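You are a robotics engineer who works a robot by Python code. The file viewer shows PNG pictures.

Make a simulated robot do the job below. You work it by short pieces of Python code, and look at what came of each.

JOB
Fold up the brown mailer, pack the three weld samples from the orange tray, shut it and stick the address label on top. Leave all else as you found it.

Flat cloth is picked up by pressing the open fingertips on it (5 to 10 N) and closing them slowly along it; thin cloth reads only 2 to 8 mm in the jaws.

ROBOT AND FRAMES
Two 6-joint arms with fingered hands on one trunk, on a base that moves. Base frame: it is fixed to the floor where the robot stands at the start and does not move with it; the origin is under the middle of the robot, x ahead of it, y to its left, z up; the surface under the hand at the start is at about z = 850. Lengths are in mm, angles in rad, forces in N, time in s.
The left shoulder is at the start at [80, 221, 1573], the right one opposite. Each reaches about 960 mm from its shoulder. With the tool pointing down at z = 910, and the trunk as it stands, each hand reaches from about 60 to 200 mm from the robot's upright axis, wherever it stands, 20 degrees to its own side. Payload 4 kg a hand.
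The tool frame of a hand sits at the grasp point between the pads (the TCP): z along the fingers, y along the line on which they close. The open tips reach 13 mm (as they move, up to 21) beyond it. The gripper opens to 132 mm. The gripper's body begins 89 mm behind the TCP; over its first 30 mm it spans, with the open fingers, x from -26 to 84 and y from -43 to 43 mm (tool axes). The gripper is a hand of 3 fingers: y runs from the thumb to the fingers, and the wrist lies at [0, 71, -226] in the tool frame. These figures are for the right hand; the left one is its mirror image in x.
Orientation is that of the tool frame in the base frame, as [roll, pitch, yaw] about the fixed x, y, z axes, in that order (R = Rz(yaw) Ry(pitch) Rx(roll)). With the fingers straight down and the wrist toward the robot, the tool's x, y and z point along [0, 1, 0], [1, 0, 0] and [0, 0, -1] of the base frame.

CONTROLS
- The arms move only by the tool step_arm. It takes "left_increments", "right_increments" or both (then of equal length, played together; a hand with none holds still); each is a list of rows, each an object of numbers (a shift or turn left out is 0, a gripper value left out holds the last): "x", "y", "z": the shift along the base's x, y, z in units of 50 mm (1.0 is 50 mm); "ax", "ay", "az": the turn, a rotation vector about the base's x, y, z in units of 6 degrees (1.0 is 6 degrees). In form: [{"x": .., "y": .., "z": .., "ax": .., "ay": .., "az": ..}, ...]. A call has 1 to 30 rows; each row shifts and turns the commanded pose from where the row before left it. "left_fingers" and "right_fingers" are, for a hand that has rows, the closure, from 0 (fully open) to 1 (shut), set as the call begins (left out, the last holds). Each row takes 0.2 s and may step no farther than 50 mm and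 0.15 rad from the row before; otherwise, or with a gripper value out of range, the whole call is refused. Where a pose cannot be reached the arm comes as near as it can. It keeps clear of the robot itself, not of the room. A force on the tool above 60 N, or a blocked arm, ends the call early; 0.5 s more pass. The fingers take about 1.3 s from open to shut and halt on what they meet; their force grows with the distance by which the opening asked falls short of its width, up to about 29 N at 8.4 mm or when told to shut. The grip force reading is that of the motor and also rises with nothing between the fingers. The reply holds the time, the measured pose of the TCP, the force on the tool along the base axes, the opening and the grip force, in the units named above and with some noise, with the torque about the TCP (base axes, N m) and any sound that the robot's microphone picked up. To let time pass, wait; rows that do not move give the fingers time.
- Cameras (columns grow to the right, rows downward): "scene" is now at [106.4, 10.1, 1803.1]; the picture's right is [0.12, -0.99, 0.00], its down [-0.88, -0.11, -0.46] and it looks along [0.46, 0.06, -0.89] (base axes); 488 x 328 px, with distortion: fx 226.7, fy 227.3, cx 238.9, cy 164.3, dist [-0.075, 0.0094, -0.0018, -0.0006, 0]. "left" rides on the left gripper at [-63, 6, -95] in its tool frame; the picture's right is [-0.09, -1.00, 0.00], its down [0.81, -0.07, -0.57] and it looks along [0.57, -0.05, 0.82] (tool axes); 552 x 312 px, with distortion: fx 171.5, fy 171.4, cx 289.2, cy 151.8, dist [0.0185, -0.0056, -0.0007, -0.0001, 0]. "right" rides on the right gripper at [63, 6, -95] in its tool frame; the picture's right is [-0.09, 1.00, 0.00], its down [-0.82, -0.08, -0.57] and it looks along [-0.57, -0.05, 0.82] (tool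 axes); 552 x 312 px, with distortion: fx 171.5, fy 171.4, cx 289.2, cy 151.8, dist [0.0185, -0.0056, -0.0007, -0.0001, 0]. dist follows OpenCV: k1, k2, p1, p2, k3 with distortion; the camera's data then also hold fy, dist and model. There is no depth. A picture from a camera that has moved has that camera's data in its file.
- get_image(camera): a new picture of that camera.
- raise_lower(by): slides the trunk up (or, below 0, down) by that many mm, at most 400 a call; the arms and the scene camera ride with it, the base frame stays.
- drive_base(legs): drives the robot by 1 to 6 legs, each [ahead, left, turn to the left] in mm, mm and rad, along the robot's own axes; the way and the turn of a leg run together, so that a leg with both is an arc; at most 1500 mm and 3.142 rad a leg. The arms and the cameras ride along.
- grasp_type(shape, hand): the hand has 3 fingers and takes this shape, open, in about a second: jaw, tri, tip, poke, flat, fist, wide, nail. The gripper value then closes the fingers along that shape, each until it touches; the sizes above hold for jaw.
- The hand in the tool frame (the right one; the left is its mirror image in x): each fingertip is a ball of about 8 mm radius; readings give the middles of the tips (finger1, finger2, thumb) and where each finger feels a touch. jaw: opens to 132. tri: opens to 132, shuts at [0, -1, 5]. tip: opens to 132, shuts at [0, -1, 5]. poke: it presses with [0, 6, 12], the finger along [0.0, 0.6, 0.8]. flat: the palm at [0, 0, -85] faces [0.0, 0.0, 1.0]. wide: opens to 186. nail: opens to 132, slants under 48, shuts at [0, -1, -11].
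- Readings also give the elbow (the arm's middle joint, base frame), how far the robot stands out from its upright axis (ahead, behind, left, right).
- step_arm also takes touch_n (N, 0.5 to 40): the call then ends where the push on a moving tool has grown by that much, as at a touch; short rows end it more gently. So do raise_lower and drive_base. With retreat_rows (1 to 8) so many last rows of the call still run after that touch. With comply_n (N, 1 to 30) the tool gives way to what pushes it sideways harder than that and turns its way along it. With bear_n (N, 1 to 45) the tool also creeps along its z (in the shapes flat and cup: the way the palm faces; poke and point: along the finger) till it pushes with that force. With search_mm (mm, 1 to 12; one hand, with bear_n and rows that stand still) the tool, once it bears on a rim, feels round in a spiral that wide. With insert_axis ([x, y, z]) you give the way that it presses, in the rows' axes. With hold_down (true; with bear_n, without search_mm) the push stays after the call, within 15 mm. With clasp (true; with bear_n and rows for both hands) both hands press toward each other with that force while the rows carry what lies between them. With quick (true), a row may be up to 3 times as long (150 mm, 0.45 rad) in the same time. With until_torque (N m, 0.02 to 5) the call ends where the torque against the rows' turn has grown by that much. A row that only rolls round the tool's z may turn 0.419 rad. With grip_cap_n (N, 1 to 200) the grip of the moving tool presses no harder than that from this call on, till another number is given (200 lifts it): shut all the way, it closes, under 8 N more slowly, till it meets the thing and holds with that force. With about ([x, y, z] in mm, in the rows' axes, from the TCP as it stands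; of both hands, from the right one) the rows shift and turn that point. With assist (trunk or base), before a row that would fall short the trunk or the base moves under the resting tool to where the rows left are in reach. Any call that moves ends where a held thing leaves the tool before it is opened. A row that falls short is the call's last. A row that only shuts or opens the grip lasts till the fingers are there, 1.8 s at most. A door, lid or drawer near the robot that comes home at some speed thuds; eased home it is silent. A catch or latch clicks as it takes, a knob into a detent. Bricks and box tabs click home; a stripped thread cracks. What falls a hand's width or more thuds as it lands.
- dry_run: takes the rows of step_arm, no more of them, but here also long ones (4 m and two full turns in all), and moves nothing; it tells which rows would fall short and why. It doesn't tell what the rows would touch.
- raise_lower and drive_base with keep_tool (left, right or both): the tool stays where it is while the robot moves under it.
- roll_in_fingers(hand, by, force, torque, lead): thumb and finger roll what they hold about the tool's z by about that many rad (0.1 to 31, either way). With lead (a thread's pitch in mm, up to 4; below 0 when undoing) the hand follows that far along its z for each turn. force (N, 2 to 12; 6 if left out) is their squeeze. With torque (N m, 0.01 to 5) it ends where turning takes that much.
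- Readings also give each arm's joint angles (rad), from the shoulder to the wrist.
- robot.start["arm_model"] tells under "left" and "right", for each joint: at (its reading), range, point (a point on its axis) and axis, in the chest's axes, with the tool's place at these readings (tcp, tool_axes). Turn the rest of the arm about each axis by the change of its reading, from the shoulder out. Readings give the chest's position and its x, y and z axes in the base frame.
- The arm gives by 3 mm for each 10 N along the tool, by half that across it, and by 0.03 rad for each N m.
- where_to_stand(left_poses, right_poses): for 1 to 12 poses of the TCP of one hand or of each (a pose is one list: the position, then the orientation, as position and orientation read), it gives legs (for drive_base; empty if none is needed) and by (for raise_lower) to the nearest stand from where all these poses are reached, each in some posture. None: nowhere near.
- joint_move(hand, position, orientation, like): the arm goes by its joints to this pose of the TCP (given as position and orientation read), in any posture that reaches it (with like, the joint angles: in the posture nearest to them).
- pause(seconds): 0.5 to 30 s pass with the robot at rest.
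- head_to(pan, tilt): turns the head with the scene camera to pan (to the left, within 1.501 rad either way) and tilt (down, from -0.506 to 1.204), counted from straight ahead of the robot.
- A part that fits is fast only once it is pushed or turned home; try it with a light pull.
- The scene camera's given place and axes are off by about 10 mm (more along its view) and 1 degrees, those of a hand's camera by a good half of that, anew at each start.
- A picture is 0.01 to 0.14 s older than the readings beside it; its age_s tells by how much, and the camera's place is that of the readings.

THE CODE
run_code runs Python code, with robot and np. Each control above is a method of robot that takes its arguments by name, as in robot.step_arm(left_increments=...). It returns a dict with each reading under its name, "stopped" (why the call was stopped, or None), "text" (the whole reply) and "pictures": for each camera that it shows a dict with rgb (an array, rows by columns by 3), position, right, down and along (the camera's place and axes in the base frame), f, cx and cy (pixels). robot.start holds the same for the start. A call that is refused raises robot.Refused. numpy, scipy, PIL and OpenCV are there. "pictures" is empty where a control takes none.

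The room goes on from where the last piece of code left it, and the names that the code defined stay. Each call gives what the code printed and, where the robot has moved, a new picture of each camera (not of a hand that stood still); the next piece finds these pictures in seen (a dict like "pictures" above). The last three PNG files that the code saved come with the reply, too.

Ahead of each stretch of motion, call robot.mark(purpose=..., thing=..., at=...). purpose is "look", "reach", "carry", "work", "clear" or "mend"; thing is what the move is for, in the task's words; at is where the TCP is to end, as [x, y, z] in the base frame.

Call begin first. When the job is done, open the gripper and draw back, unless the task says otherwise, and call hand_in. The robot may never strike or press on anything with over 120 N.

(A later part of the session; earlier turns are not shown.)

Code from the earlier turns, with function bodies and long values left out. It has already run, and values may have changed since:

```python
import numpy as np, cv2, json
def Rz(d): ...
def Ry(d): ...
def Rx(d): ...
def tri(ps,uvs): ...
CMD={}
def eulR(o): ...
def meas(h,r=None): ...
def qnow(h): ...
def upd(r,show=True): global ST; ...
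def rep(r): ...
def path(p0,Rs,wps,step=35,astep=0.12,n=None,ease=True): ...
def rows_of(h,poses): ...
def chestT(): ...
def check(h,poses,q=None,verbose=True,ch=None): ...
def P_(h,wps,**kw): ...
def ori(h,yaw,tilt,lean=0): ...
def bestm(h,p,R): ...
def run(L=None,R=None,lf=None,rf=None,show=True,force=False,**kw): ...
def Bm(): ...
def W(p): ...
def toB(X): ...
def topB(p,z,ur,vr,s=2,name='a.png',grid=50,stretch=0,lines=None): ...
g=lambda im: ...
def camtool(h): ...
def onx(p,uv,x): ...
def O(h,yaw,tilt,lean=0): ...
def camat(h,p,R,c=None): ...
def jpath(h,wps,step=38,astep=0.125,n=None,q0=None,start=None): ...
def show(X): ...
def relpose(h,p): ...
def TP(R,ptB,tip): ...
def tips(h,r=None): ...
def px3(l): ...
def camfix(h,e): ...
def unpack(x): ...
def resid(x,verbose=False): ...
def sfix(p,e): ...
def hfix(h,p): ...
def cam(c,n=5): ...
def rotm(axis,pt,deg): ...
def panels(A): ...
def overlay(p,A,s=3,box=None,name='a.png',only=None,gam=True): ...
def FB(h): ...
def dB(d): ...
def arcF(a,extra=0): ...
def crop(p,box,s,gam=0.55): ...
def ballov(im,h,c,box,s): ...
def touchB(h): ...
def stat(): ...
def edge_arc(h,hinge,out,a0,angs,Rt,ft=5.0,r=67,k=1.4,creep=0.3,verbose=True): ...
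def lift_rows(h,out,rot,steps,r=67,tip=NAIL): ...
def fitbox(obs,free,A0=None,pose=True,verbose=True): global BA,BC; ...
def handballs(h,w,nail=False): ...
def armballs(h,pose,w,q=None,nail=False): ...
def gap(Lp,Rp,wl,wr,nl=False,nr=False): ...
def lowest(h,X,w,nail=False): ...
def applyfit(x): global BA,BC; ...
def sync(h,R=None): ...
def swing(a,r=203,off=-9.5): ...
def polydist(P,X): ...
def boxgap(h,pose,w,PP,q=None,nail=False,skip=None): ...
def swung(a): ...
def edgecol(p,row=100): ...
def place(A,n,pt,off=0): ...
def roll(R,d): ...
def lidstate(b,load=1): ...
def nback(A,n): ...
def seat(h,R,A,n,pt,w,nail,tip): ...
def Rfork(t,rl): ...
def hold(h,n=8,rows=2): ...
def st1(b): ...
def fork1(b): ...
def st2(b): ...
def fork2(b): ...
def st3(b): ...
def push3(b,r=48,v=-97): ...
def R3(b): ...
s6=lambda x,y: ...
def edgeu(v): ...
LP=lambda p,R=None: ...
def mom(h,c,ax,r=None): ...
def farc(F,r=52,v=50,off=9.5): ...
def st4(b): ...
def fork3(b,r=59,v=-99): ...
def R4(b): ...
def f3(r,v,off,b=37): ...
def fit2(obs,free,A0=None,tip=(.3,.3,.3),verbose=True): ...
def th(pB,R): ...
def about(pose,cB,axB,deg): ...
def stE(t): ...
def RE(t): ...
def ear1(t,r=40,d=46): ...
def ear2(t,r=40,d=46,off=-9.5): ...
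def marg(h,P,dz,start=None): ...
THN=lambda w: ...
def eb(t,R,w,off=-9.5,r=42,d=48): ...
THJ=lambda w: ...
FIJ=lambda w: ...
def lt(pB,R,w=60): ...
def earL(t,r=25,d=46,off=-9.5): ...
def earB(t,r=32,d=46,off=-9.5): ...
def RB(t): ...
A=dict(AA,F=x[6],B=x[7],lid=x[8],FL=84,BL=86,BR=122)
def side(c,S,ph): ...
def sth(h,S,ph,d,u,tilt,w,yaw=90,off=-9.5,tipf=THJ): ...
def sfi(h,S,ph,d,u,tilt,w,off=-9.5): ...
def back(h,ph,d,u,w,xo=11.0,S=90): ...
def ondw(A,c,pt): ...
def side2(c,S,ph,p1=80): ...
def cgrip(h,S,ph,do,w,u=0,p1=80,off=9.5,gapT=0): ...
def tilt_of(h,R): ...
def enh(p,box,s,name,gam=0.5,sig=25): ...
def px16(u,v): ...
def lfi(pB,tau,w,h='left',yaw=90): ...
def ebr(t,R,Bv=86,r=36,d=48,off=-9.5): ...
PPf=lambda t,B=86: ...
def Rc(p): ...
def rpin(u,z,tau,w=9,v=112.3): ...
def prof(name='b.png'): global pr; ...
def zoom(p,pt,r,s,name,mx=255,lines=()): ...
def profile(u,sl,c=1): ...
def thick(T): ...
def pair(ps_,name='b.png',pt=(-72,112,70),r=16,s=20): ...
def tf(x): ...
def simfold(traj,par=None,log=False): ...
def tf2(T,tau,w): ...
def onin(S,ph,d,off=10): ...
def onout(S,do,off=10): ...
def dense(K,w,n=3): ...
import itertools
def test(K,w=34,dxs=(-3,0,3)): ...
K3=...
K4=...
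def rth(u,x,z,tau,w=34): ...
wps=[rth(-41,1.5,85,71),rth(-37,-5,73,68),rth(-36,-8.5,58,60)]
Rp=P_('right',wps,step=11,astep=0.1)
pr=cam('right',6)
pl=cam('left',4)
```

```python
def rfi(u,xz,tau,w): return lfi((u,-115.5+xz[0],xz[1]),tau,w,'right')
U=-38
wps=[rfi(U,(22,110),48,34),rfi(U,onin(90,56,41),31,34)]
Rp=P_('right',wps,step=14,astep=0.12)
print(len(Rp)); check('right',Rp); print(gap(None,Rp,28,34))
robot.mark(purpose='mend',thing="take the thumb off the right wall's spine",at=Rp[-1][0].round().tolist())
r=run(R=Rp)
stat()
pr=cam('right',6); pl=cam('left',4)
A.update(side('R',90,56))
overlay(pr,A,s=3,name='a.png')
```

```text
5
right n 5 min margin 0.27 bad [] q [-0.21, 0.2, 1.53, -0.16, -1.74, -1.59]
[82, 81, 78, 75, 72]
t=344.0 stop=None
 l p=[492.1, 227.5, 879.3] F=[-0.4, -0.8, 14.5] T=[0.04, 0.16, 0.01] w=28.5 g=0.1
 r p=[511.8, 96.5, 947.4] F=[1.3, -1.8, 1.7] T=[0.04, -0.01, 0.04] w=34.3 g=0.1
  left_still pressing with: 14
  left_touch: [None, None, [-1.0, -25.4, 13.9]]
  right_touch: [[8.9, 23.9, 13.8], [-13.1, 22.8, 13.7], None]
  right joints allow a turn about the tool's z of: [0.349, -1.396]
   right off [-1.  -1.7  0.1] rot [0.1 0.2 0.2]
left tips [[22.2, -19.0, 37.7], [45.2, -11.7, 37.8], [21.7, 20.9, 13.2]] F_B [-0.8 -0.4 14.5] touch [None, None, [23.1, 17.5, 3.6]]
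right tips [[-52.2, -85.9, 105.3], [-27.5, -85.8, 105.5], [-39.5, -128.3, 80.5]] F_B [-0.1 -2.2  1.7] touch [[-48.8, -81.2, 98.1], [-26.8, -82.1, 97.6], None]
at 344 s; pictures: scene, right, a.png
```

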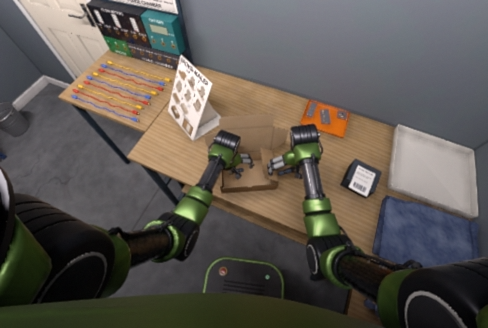

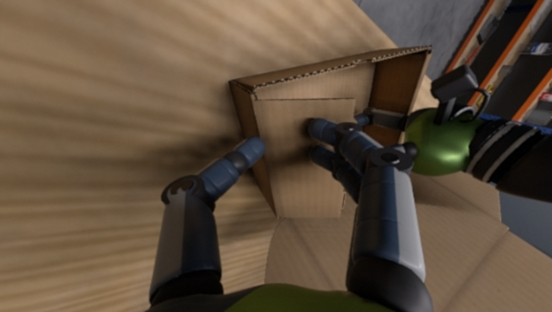

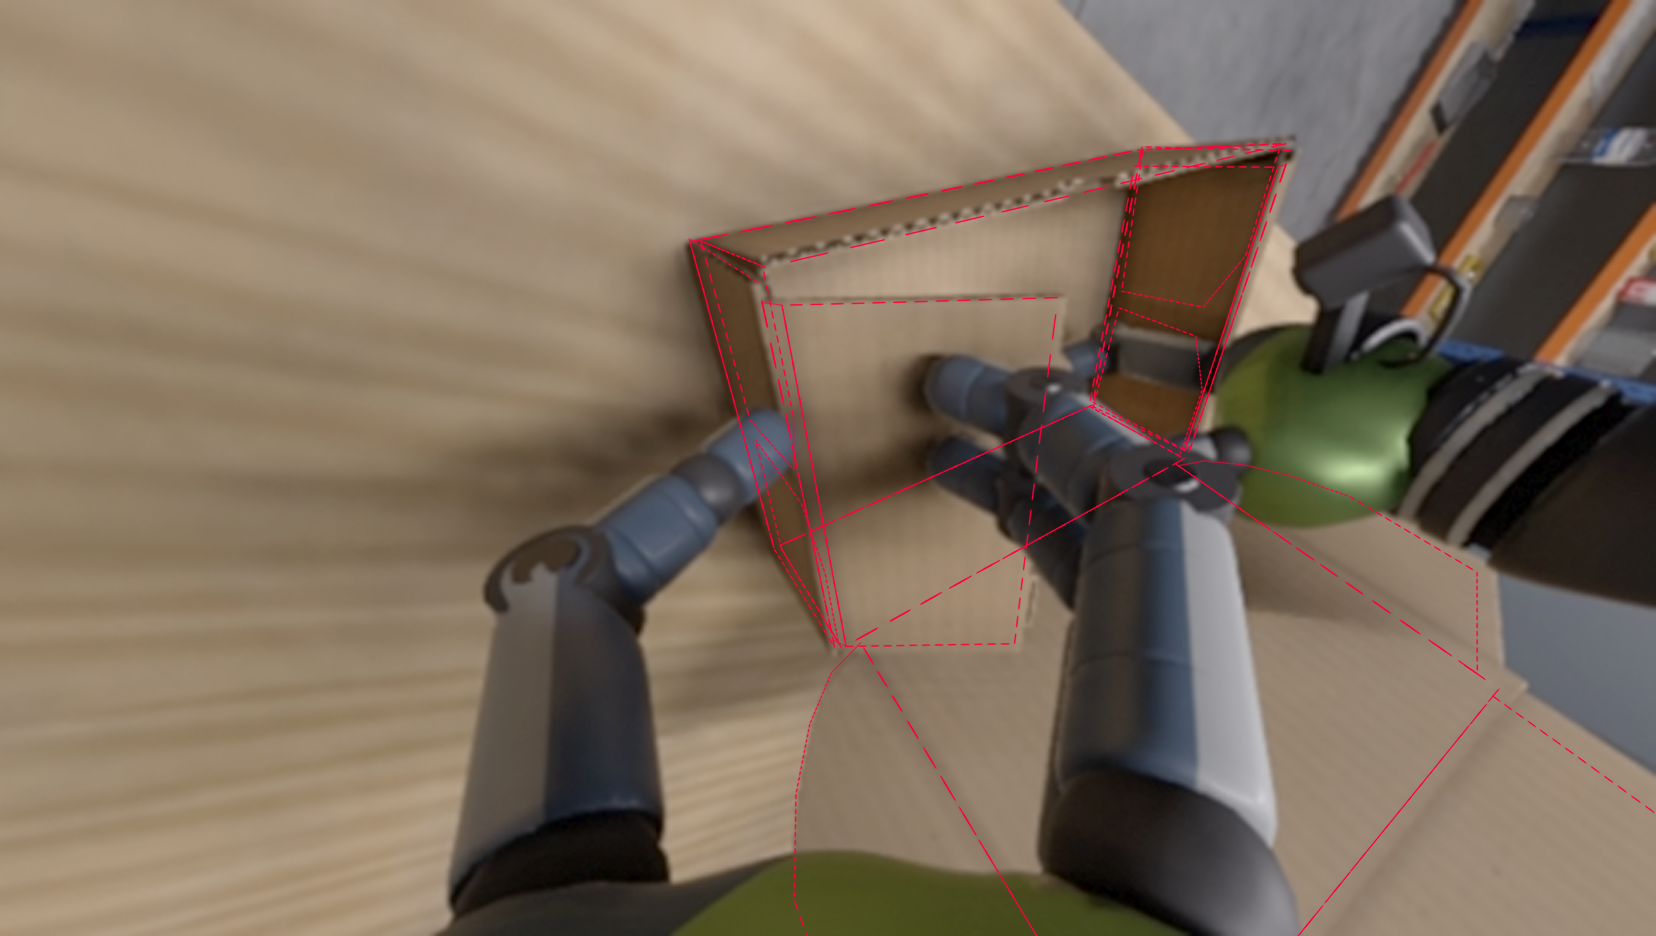

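```python
w=48; U=-38
C_=[cgrip('right',90,ph,do,w,u=U,p1=ph*0.5,off=10,gapT=gt) for ph,do,gt in ((62,64,6),(72,57,2),(88,55,0.5),(105,54,0),(122,53,0))]
print([c[1] for c in C_])
Rp=P_('right',[c[0] for c in C_],step=14,astep=0.11)
print(len(Rp)); check('right',Rp); print(gap(None,Rp,28,w))
robot.mark(purpose='work',thing="roll the right inner wall over",at=Rp[-1][0].round().tolist())
r=run(R=Rp,rf=1-w/132)
stat()
pr=cam('right',6); pl=cam('left',4)
A.update(side('R',90,122))
overlay(pr,A,s=3,name='a.png'); overlay(pl,A,s=3,name='b.png')
```

```text
[(42.8, 36.3, [-38.0, -132.0, 65.0], [-38.0, -79.0, 103.0]), (41.5, 36.5, [-38.0, -128.0, 58.0], [-38.0, -75.0, 97.0]), (43.5, 26.7, [-38.0, -126.0, 56.0], [-38.0, -68.0, 85.0]), (47.0, 13.8, [-38.0, -126.0, 55.0], [-38.0, -62.0, 70.0]), (52.0, -0.8, [-38.0, -126.0, 54.0], [-38.0, -60.0, 53.0])]
8
right n 8 min margin 0.22 bad [] q [-0.52, 0.26, 1.32, -0.69, -1.79, -1.34]
[66, 61, 57, 54, 51, 36, 13, -8]
t=346.3 stop=None
 l p=[491.5, 227.8, 879.3] F=[-0.6, -0.5, 13.7] T=[0.08, 0.19, 0.02] w=27.0 g=0.1
 r p=[501.7, 109.1, 910.8] F=[1.4, -2.5, 4.6] T=[0.0, 0.0, 0.01] w=49.3 g=2.8
  left_still pressing with: 14
  left_touch: [None, None, [-1.0, -25.2, 15.3]]
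  right_touch: [[11.5, 31.7, 14.5], None, [-0.6, -24.9, 3.8]]
  right joints allow a turn about the tool's z of: [0.349, -1.571]
   right off [-1.2 -1.2  3.1] rot [0.2 0.3 0.1]
left tips [[21.9, -18.4, 37.7], [45.0, -11.1, 37.8], [21.5, 21.5, 13.2]] F_B [-0.8 -0.  13.7] touch [None, None, [23.1, 17.2, 2.6]]
right tips [[-51.6, -60.6, 57.1], [-27.7, -59.0, 56.4], [-39.5, -125.5, 57.7]] F_B [-0.5 -2.8  4.6] touch [[-51.3, -61.0, 46.2], None, [-39.0, -117.5, 57.3]]
at 346 s; pictures: scene, right, a.png, b.png
```

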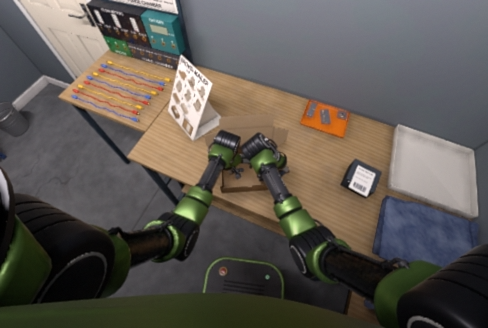

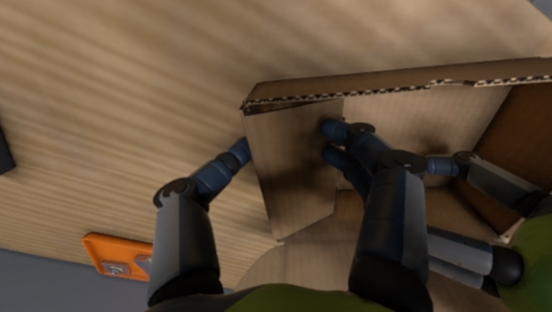

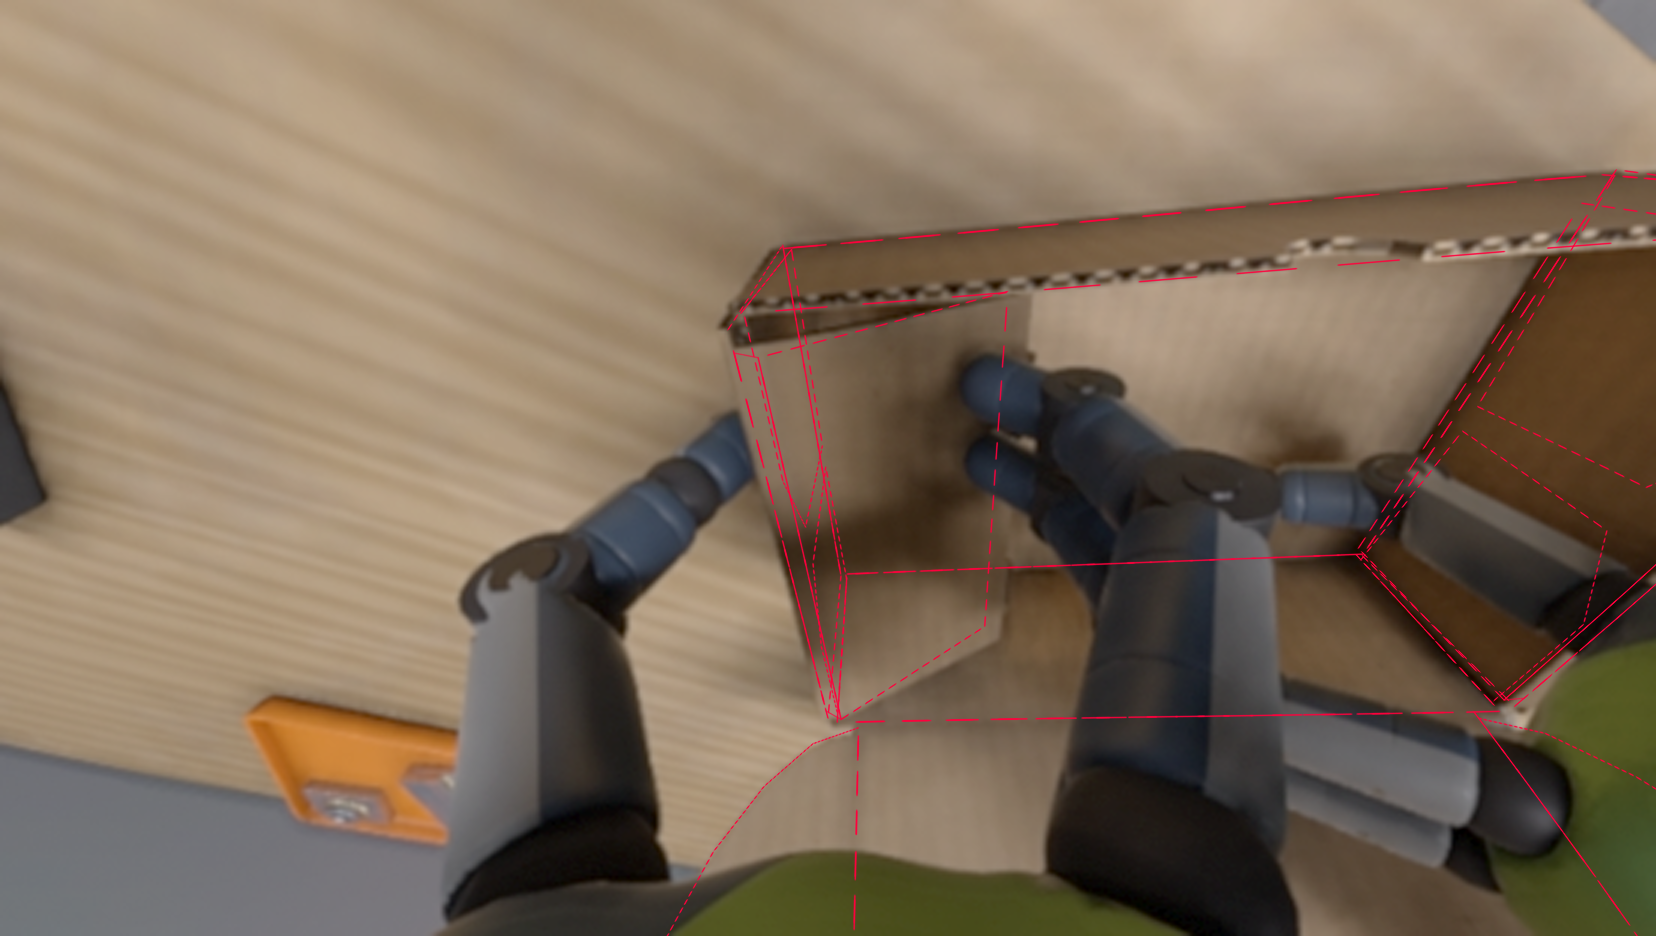

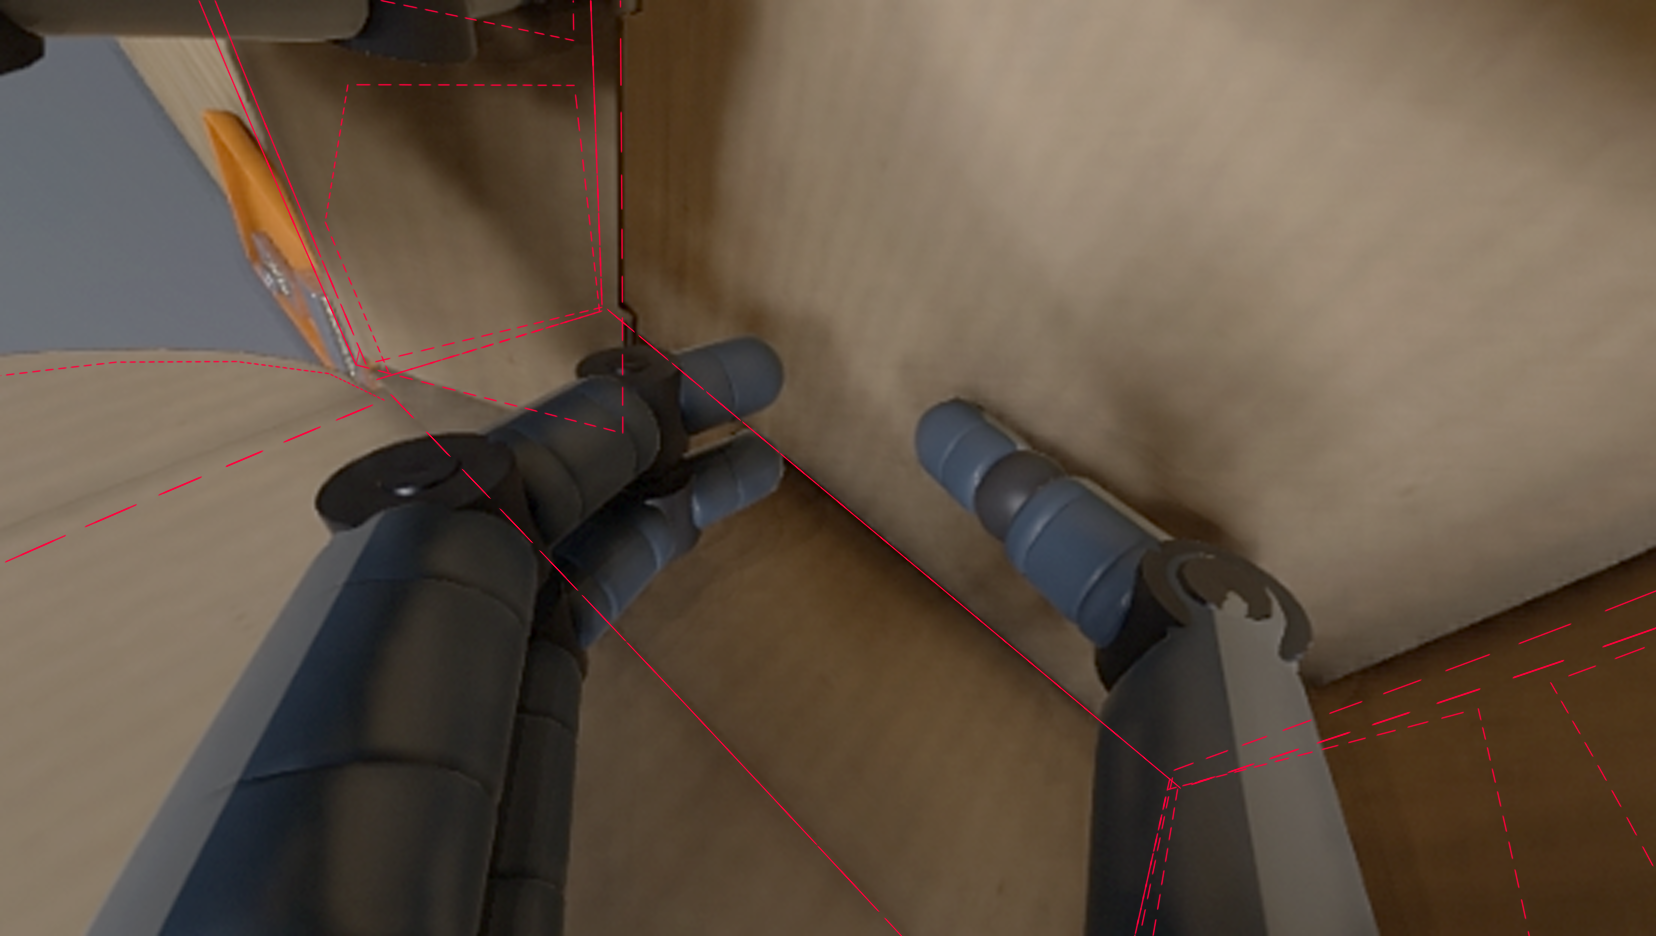

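```python
U=-40
def rtcp(u,x,z,tau): R=O('right',90,tau); return (TP(R,(u,-115.5+x,z),(0,-0.5,4.5)),R)
R1=P_('right',[rtcp(U,22,39,0)],n=2)
R2=path(*R1[-1],[rtcp(U,15,29,3),rtcp(U,7,23,7),rtcp(U,3,20,12)],n=4)
g1,g2=gap(None,R1,28,48),gap(None,R2,28,25); print(g1,g2, gap(None,[CMD['right']],28,48))
assert min(g1)>=-10
robot.mark(purpose='work',thing="press the right inner wall out against the ears",at=R2[-1][0].round().tolist())
r=run(R=R1); stat()
if not r['stopped'] and np.linalg.norm(FB('right'))<12:
    r=run(R=R2,rf=1.0,grip_cap_n=14); stat()
pr=cam('right',6); pl=cam('left',4)
A.update(SR=90,SR1=72,SR2=108)
overlay(pr,A,s=3,name='a.png'); overlay(pl,None,s=3,name='b.png')
```

```text
[-7, -6] [9, 25, 39, 53] [-8]
t=347.4 stop=None
 l p=[491.6, 227.7, 879.1] F=[-1.0, -0.2, 14.0] T=[0.05, 0.16, 0.04] w=28.1 g=0.0
 r p=[500.9, 106.7, 895.2] F=[2.9, -2.5, 3.7] T=[0.01, 0.04, 0.0] w=49.9 g=5.0
  left_still pressing with: 14
  left_touch: [None, None, [-0.3, -24.9, 14.0]]
  right_touch: [[12.6, 31.6, 12.8], None, [-0.3, -25.9, 3.8]]
  right joints allow a turn about the tool's z of: [0.524, -1.571]
   right off [-0.8 -1.9  1.8] rot [-0.2 -0.   0.1]
left tips [[21.9, -18.5, 37.5], [45.0, -11.2, 37.6], [21.5, 21.4, 13.0]] F_B [-0.9  0.5 14. ] touch [None, None, [23.6, 17.8, 3.6]]
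right tips [[-53.8, -60.8, 39.9], [-29.8, -60.3, 41.0], [-41.7, -126.8, 42.0]] F_B [ 0.7 -3.8  3.7] touch [[-54.5, -62.4, 32.4], None, [-41.5, -119.8, 41.6]]
t=349.0 stop=None
 l p=[491.6, 227.7, 879.2] F=[1.0, -0.8, 13.0] T=[0.08, 0.15, 0.0] w=28.2 g=0.0
 r p=[512.8, 93.5, 878.4] F=[0.2, -1.7, 8.5] T=[0.01, -0.01, 0.0] w=27.8 g=14.0
  left_still pressing with: 14
  left_touch: [None, None, [-1.0, -25.2, 14.3]]
  right_touch: [[12.2, 15.9, 5.2], [-10.2, 14.9, 4.9], [0.1, -7.8, 1.3]]
  right joints allow a turn about the tool's z of: [0.873, -1.396]
   right off [-1.6  0.4  4. ] rot [0.3 0.1 0.2]
left tips [[21.9, -18.5, 37.7], [45.0, -11.2, 37.8], [21.5, 21.3, 13.0]] F_B [ 0.3 -1.3 13. ] touch [None, None, [22.9, 17.5, 3.2]]
right tips [[-52.9, -90.5, 29.5], [-29.6, -90.3, 29.1], [-40.4, -125.8, 24.9]] F_B [-0.9 -1.4  8.5] touch [[-53.2, -95.1, 26.8], [-30.8, -96.0, 26.9], [-41.0, -119.0, 25.6]]
at 349 s; pictures: scene, right, a.png, b.png
```

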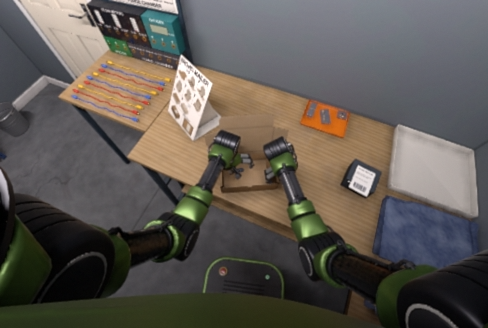

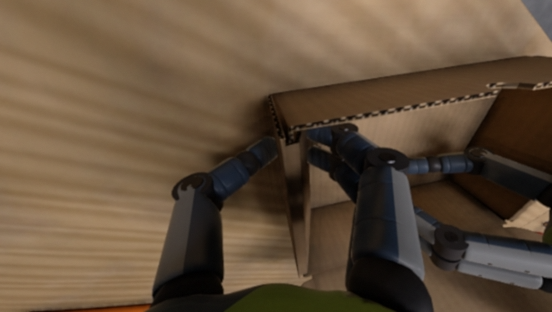

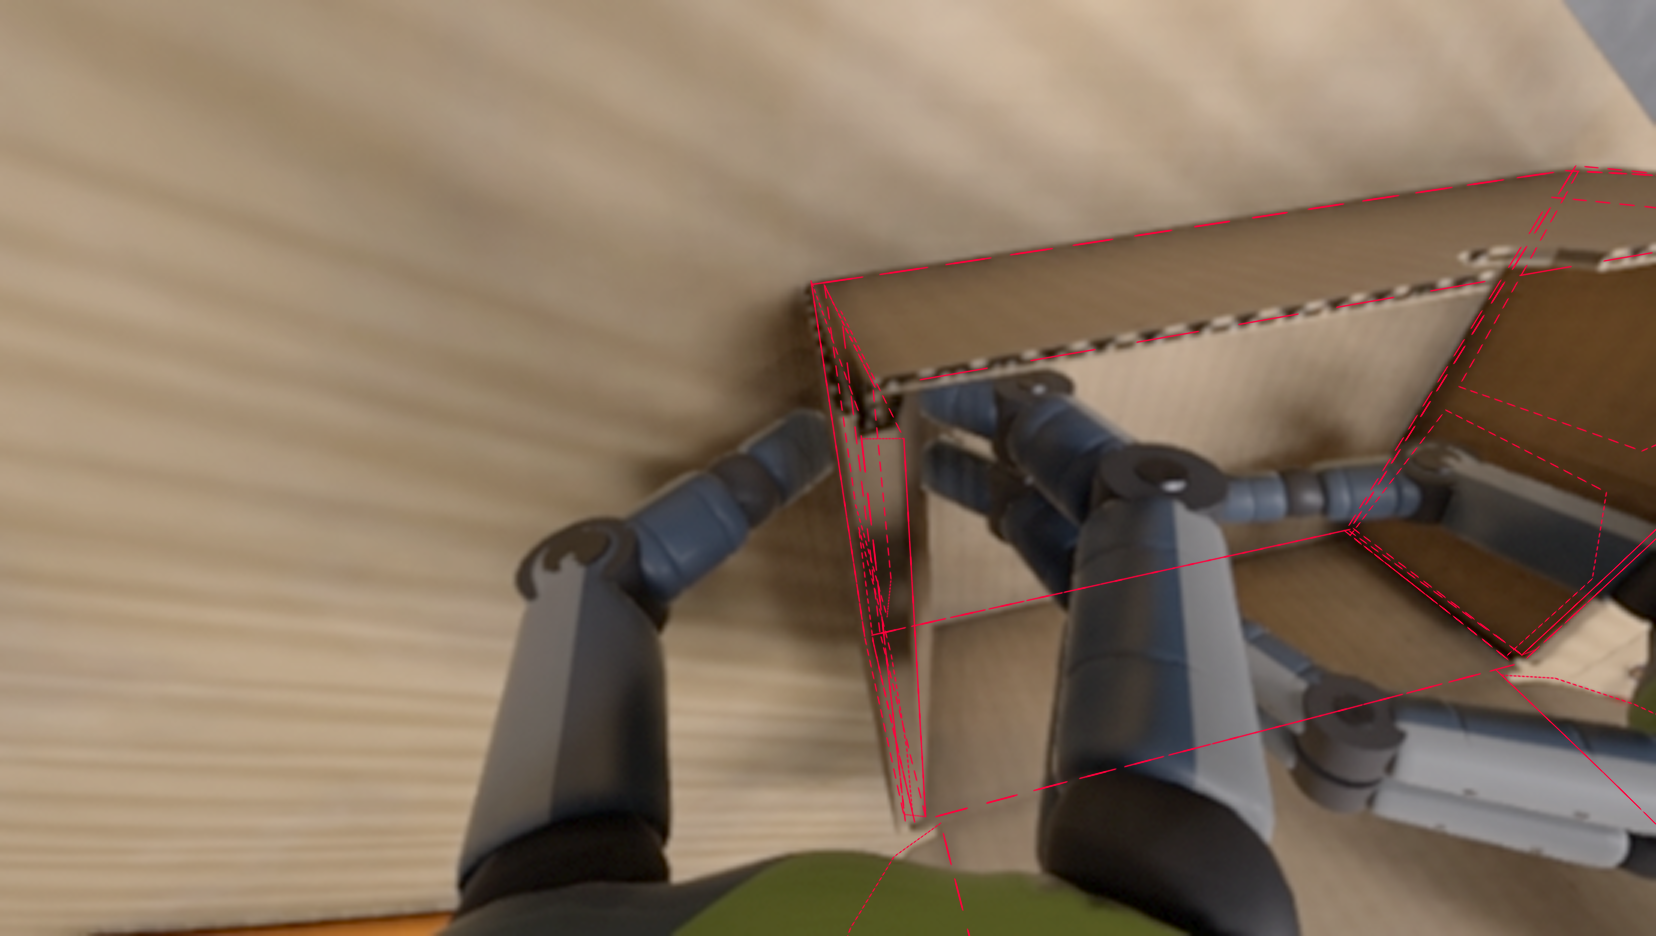

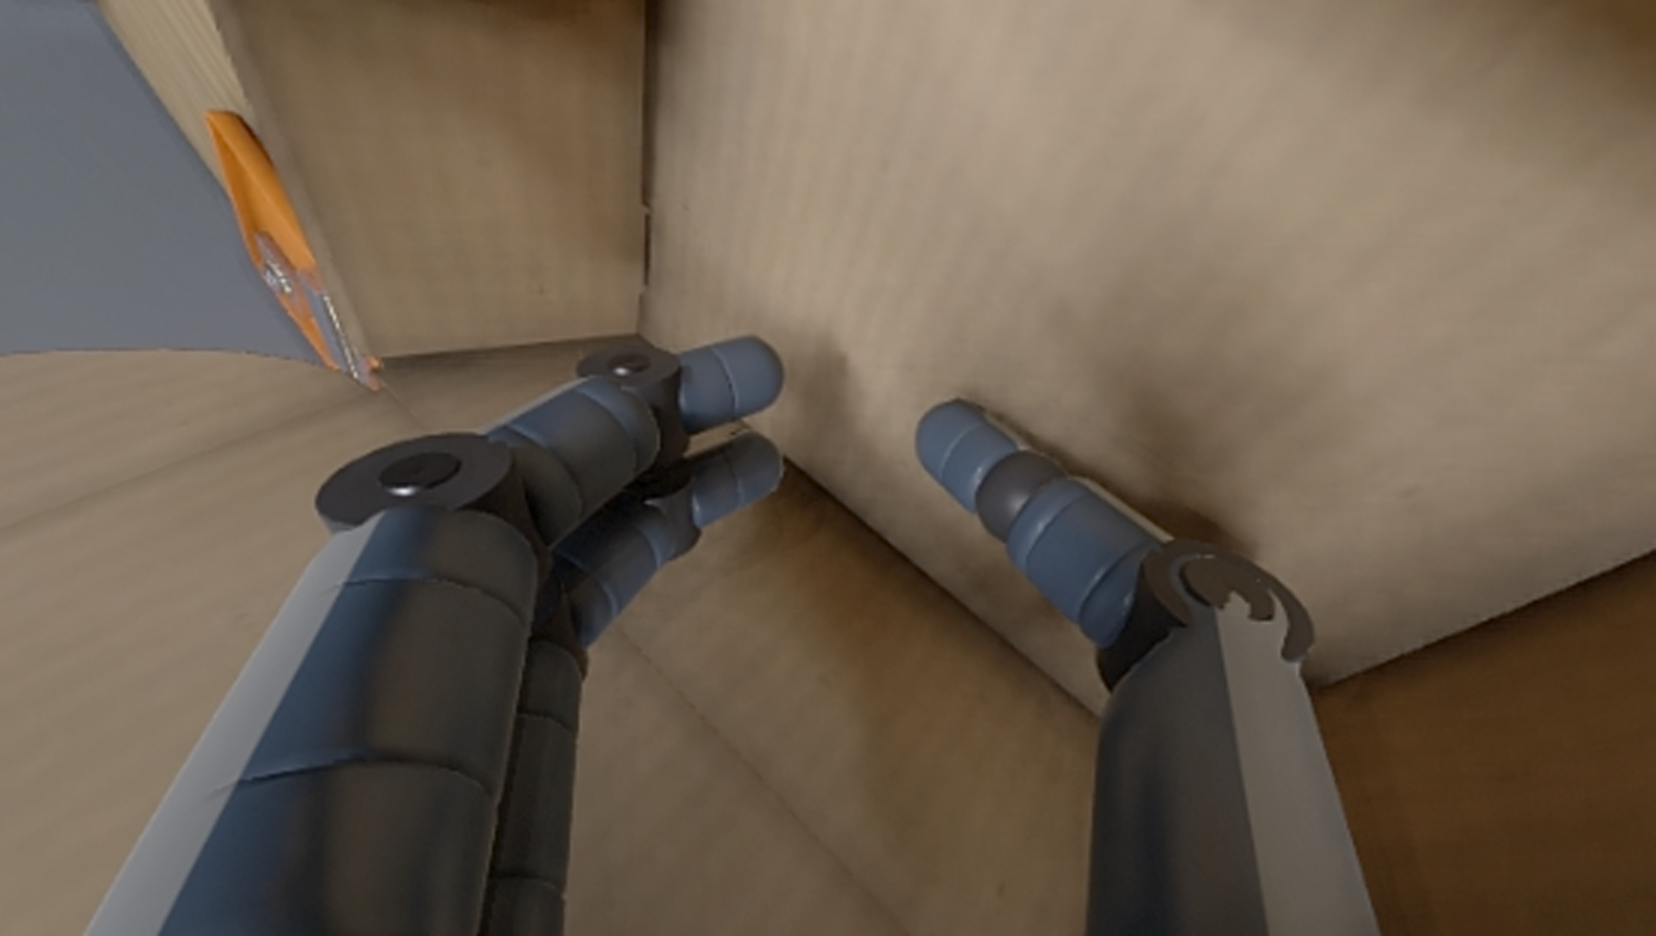

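```python
R3=P_('right',[rtcp(U,3,25,12)],n=3)
robot.mark(purpose='work',thing="press the right inner wall out against the ears",at=R3[-1][0].round().tolist())
r=run(R=R3,rf=1.0,grip_cap_n=200); stat()
pr=cam('right',8); pl=cam('left',8)
overlay(pr,A,s=3,name='a.png'); enh(pl,(100,0,260,160),7,'b.png')
```

```text
t=350.4 stop=None
 l p=[491.3, 228.2, 879.5] F=[-1.2, 0.7, 15.0] T=[0.12, 0.24, 0.02] w=27.4 g=0.1
 r p=[513.2, 90.6, 878.1] F=[1.2, -2.6, 0.2] T=[0.0, -0.02, -0.01] w=18.6 g=29.3
  left_still pressing with: 14
  left_touch: [None, None, [0.0, -24.7, 15.4]]
  right_touch: [[12.2, 6.0, 1.0], [-11.2, 5.8, 0.9], [-0.6, -4.3, 1.4]]
  right joints allow a turn about the tool's z of: [0.698, -1.396]
   right off [-1.2 -2.5 -1.3] rot [-0.   0.1  0. ]
left tips [[22.0, -17.9, 38.0], [45.1, -10.6, 38.0], [21.5, 21.9, 13.3]] F_B [-0.5  1.3 15. ] touch [None, None, [24.2, 17.5, 3.0]]
right tips [[-54.4, -102.8, 28.2], [-30.5, -103.1, 28.2], [-42.9, -124.1, 26.5]] F_B [-0.7 -2.8  0.2] touch [[-54.7, -108.1, 28.5], [-31.3, -108.3, 28.5], [-41.9, -118.1, 25.9]]
at 350 s; pictures: scene, right, a.png, b.png
```

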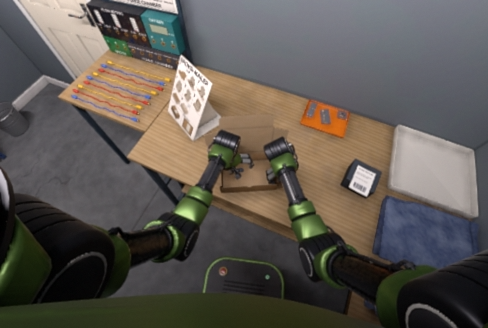

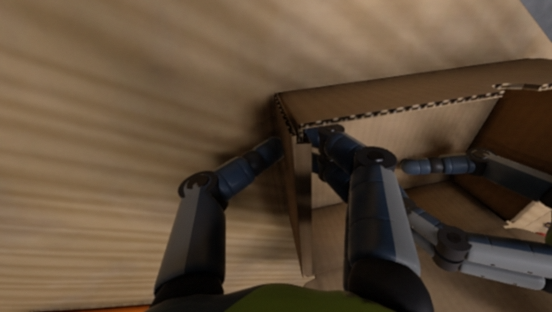

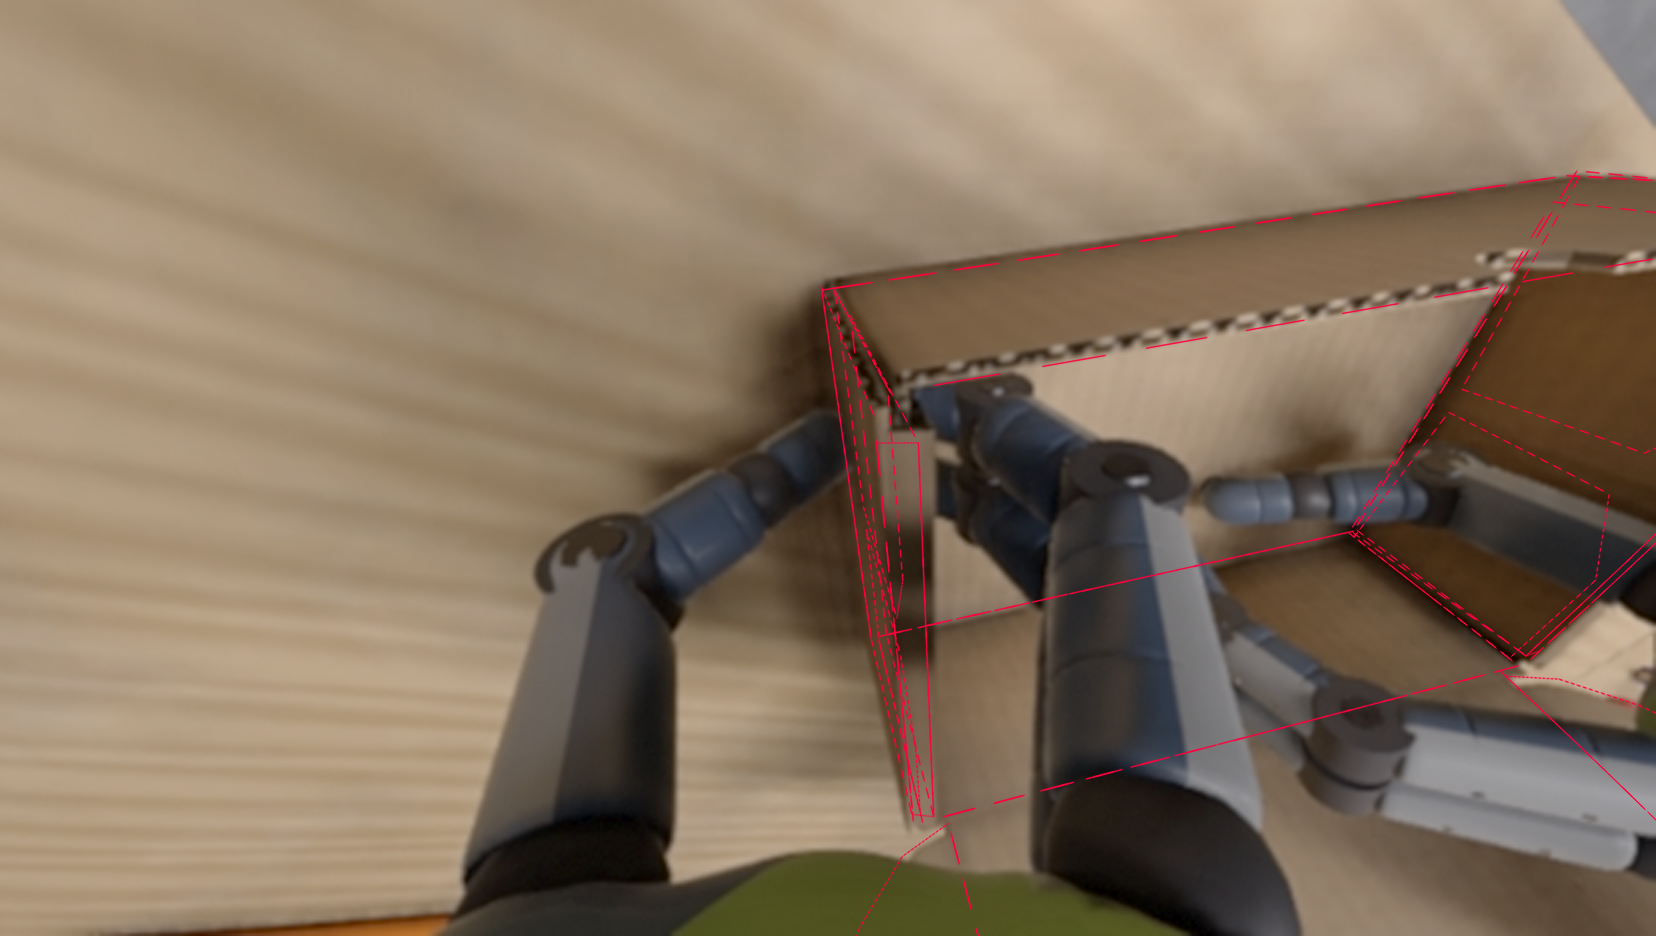

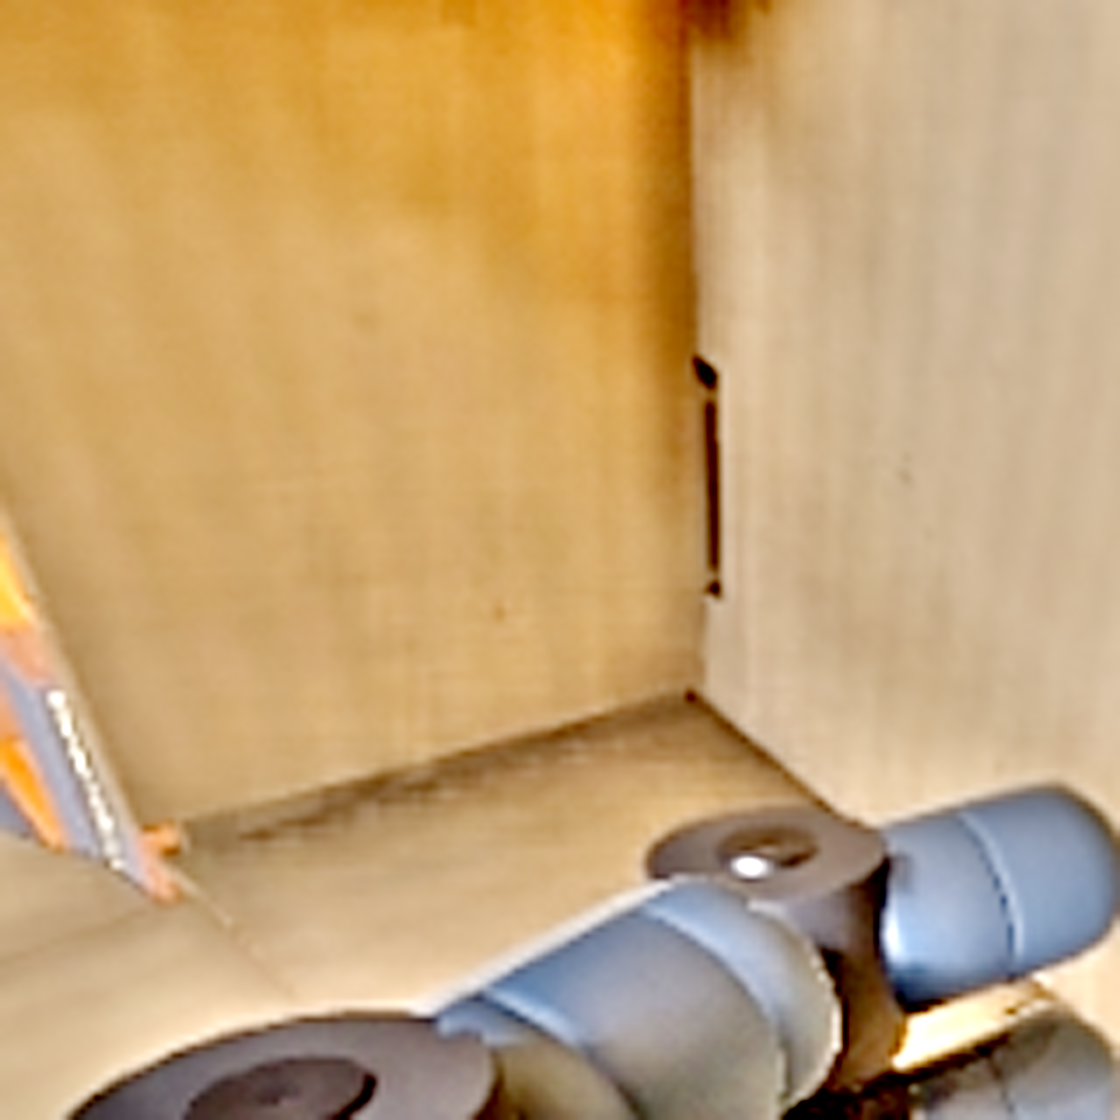

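```python
applyfit([-1.0,-0.3,0]); stat()
PP=panels(A)
for tauL,uL in ((42,22),(46,22),(46,28),(50,25)):
  for tauR in (12,18):
    Rq=[rtcp(U,3,25,tauR)]
    wps=[(meas('left')[0]+dB((0,-3,22)),CMD['left'][1]),lfi((uL,-70,92),tauL-3,28,yaw=84),lfi((uL,-106,91),tauL,28),lfi((uL,-110,83),tauL,28)]
    Lp=P_('left',wps,step=30); qs,bad,mg=check('left',Lp,verbose=False)
    print(tauL,uL,tauR,bad,round(mg,2),gap(Lp,Rq,28,10),[min(boxgap('left',x,28,PP,q).items(),key=lambda t:t[1]) for x,q in zip(Lp,qs)])
```

```text
left tips [[23.0, -17.6, 38.0], [46.1, -10.3, 38.0], [22.5, 22.2, 13.3]] F_B [-0.5  1.3 15. ] touch [None, None, [25.2, 17.8, 3.0]]
right tips [[-53.4, -102.5, 28.2], [-29.5, -102.8, 28.2], [-41.9, -123.8, 26.5]] F_B [-0.7 -2.8  0.2] touch [[-53.7, -107.8, 28.5], [-30.3, -108.0, 28.5], [-40.9, -117.8, 25.9]]
42 22 12 [] 0.35 [50, 39, 24, 15, 4] [('B', 23), ('B', 29), ('lid', 37), ('SR1', 20), ('SR1', 3)]
42 22 18 [] 0.35 [69, 47, 27, 17, 14] [('B', 23), ('B', 29), ('lid', 37), ('SR1', 20), ('SR1', 3)]
46 22 12 [] 0.36 [51, 42, 24, 16, 13] [('B', 23), ('B', 29), ('lid', 37), ('SR1', 20), ('SR1', 3)]
46 22 18 [] 0.36 [69, 46, 27, 17, 14] [('B', 23), ('B', 29), ('lid', 37), ('SR1', 20), ('SR1', 3)]
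46 28 12 [] 0.36 [51, 44, 28, 21, 16] [('B', 23), ('B', 26), ('lid', 31), ('SR1', 20), ('SR1', 3)]
46 28 18 [] 0.36 [69, 48, 31, 23, 20] [('B', 23), ('B', 26), ('lid', 31), ('SR1', 20), ('SR1', 3)]
50 25 12 [] 0.36 [51, 43, 27, 19, 17] [('B', 23), ('B', 28), ('lid', 34), ('SR1', 21), ('SR1', 3)]
50 25 18 [] 0.36 [68, 47, 30, 20, 17] [('B', 23), ('B', 28), ('lid', 34), ('SR1', 21), ('SR1', 3)]
at 350 s; pictures: none, as the robot has not moved
```

```python
sync('left'); tauL=45; uL=26
wps=[(meas('left')[0]+dB((0,-3,22)),CMD['left'][1]),lfi((uL,-70,92),tauL-3,28,yaw=84),lfi((uL,-104,91),tauL,28),lfi((uL,-109,83),tauL,28)]
Lp=P_('left',wps,step=30); gg=gap(Lp,None,28,10); print(gg); assert min(gg)>8
robot.mark(purpose='reach',thing="top of the mailer's right wall",at=Lp[-1][0].round().tolist())
r=run(L=Lp,R=[CMD['right']],rf=1.0,grip_cap_n=8); stat()
pl=cam('left',6); pr=cam('right',8); p0=pr
im=overlay(pl,A,s=8,box=(215,20,365,220),name='a.png',only=['SR','SR1','SR2'])
pair([p0],'b.png',pt=(-72,-112,70),r=22)
```

```text
[49, 41, 25, 19, 13]
t=352.5 stop=None
 l p=[548.8, 149.5, 917.3] F=[-0.3, 1.9, 2.1] T=[-0.09, -0.05, 0.04] w=29.2 g=0.1
 r p=[513.6, 92.1, 880.7] F=[1.5, -0.8, 0.4] T=[0.0, -0.04, -0.03] w=10.5 g=7.6
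  left_touch: [[-12.3, 20.6, 12.2], [11.4, 19.6, 13.8], None]
  right_touch: [[12.1, 6.5, 3.6], [-11.1, 4.6, 2.4], [0.0, -4.2, 3.1]]
  left joints allow a turn about the tool's z of: [1.745, -4.189]
  right joints allow a turn about the tool's z of: [0.698, -1.396]
  heard: click, click
   left off [-1.5 -2.4 -3.6] rot [0.3 0.2 0.2]
   right off [-0.8 -1.   1.3] rot [0.1 0.1 0. ]
left tips [[11.1, -110.5, 79.5], [35.3, -110.1, 79.4], [22.0, -77.2, 48.4]] F_B [1.  1.7 2.1] touch [[11.1, -114.1, 73.2], [34.8, -114.4, 71.3], None]
right tips [[-52.8, -100.1, 29.4], [-27.9, -99.4, 29.2], [-40.5, -122.9, 25.7]] F_B [ 0.7 -1.6  0.4] touch [[-52.3, -105.9, 28.6], [-29.1, -108.0, 29.4], [-40.2, -116.4, 26.9]]
at 352 s; pictures: scene, right, left, a.png, b.png
```

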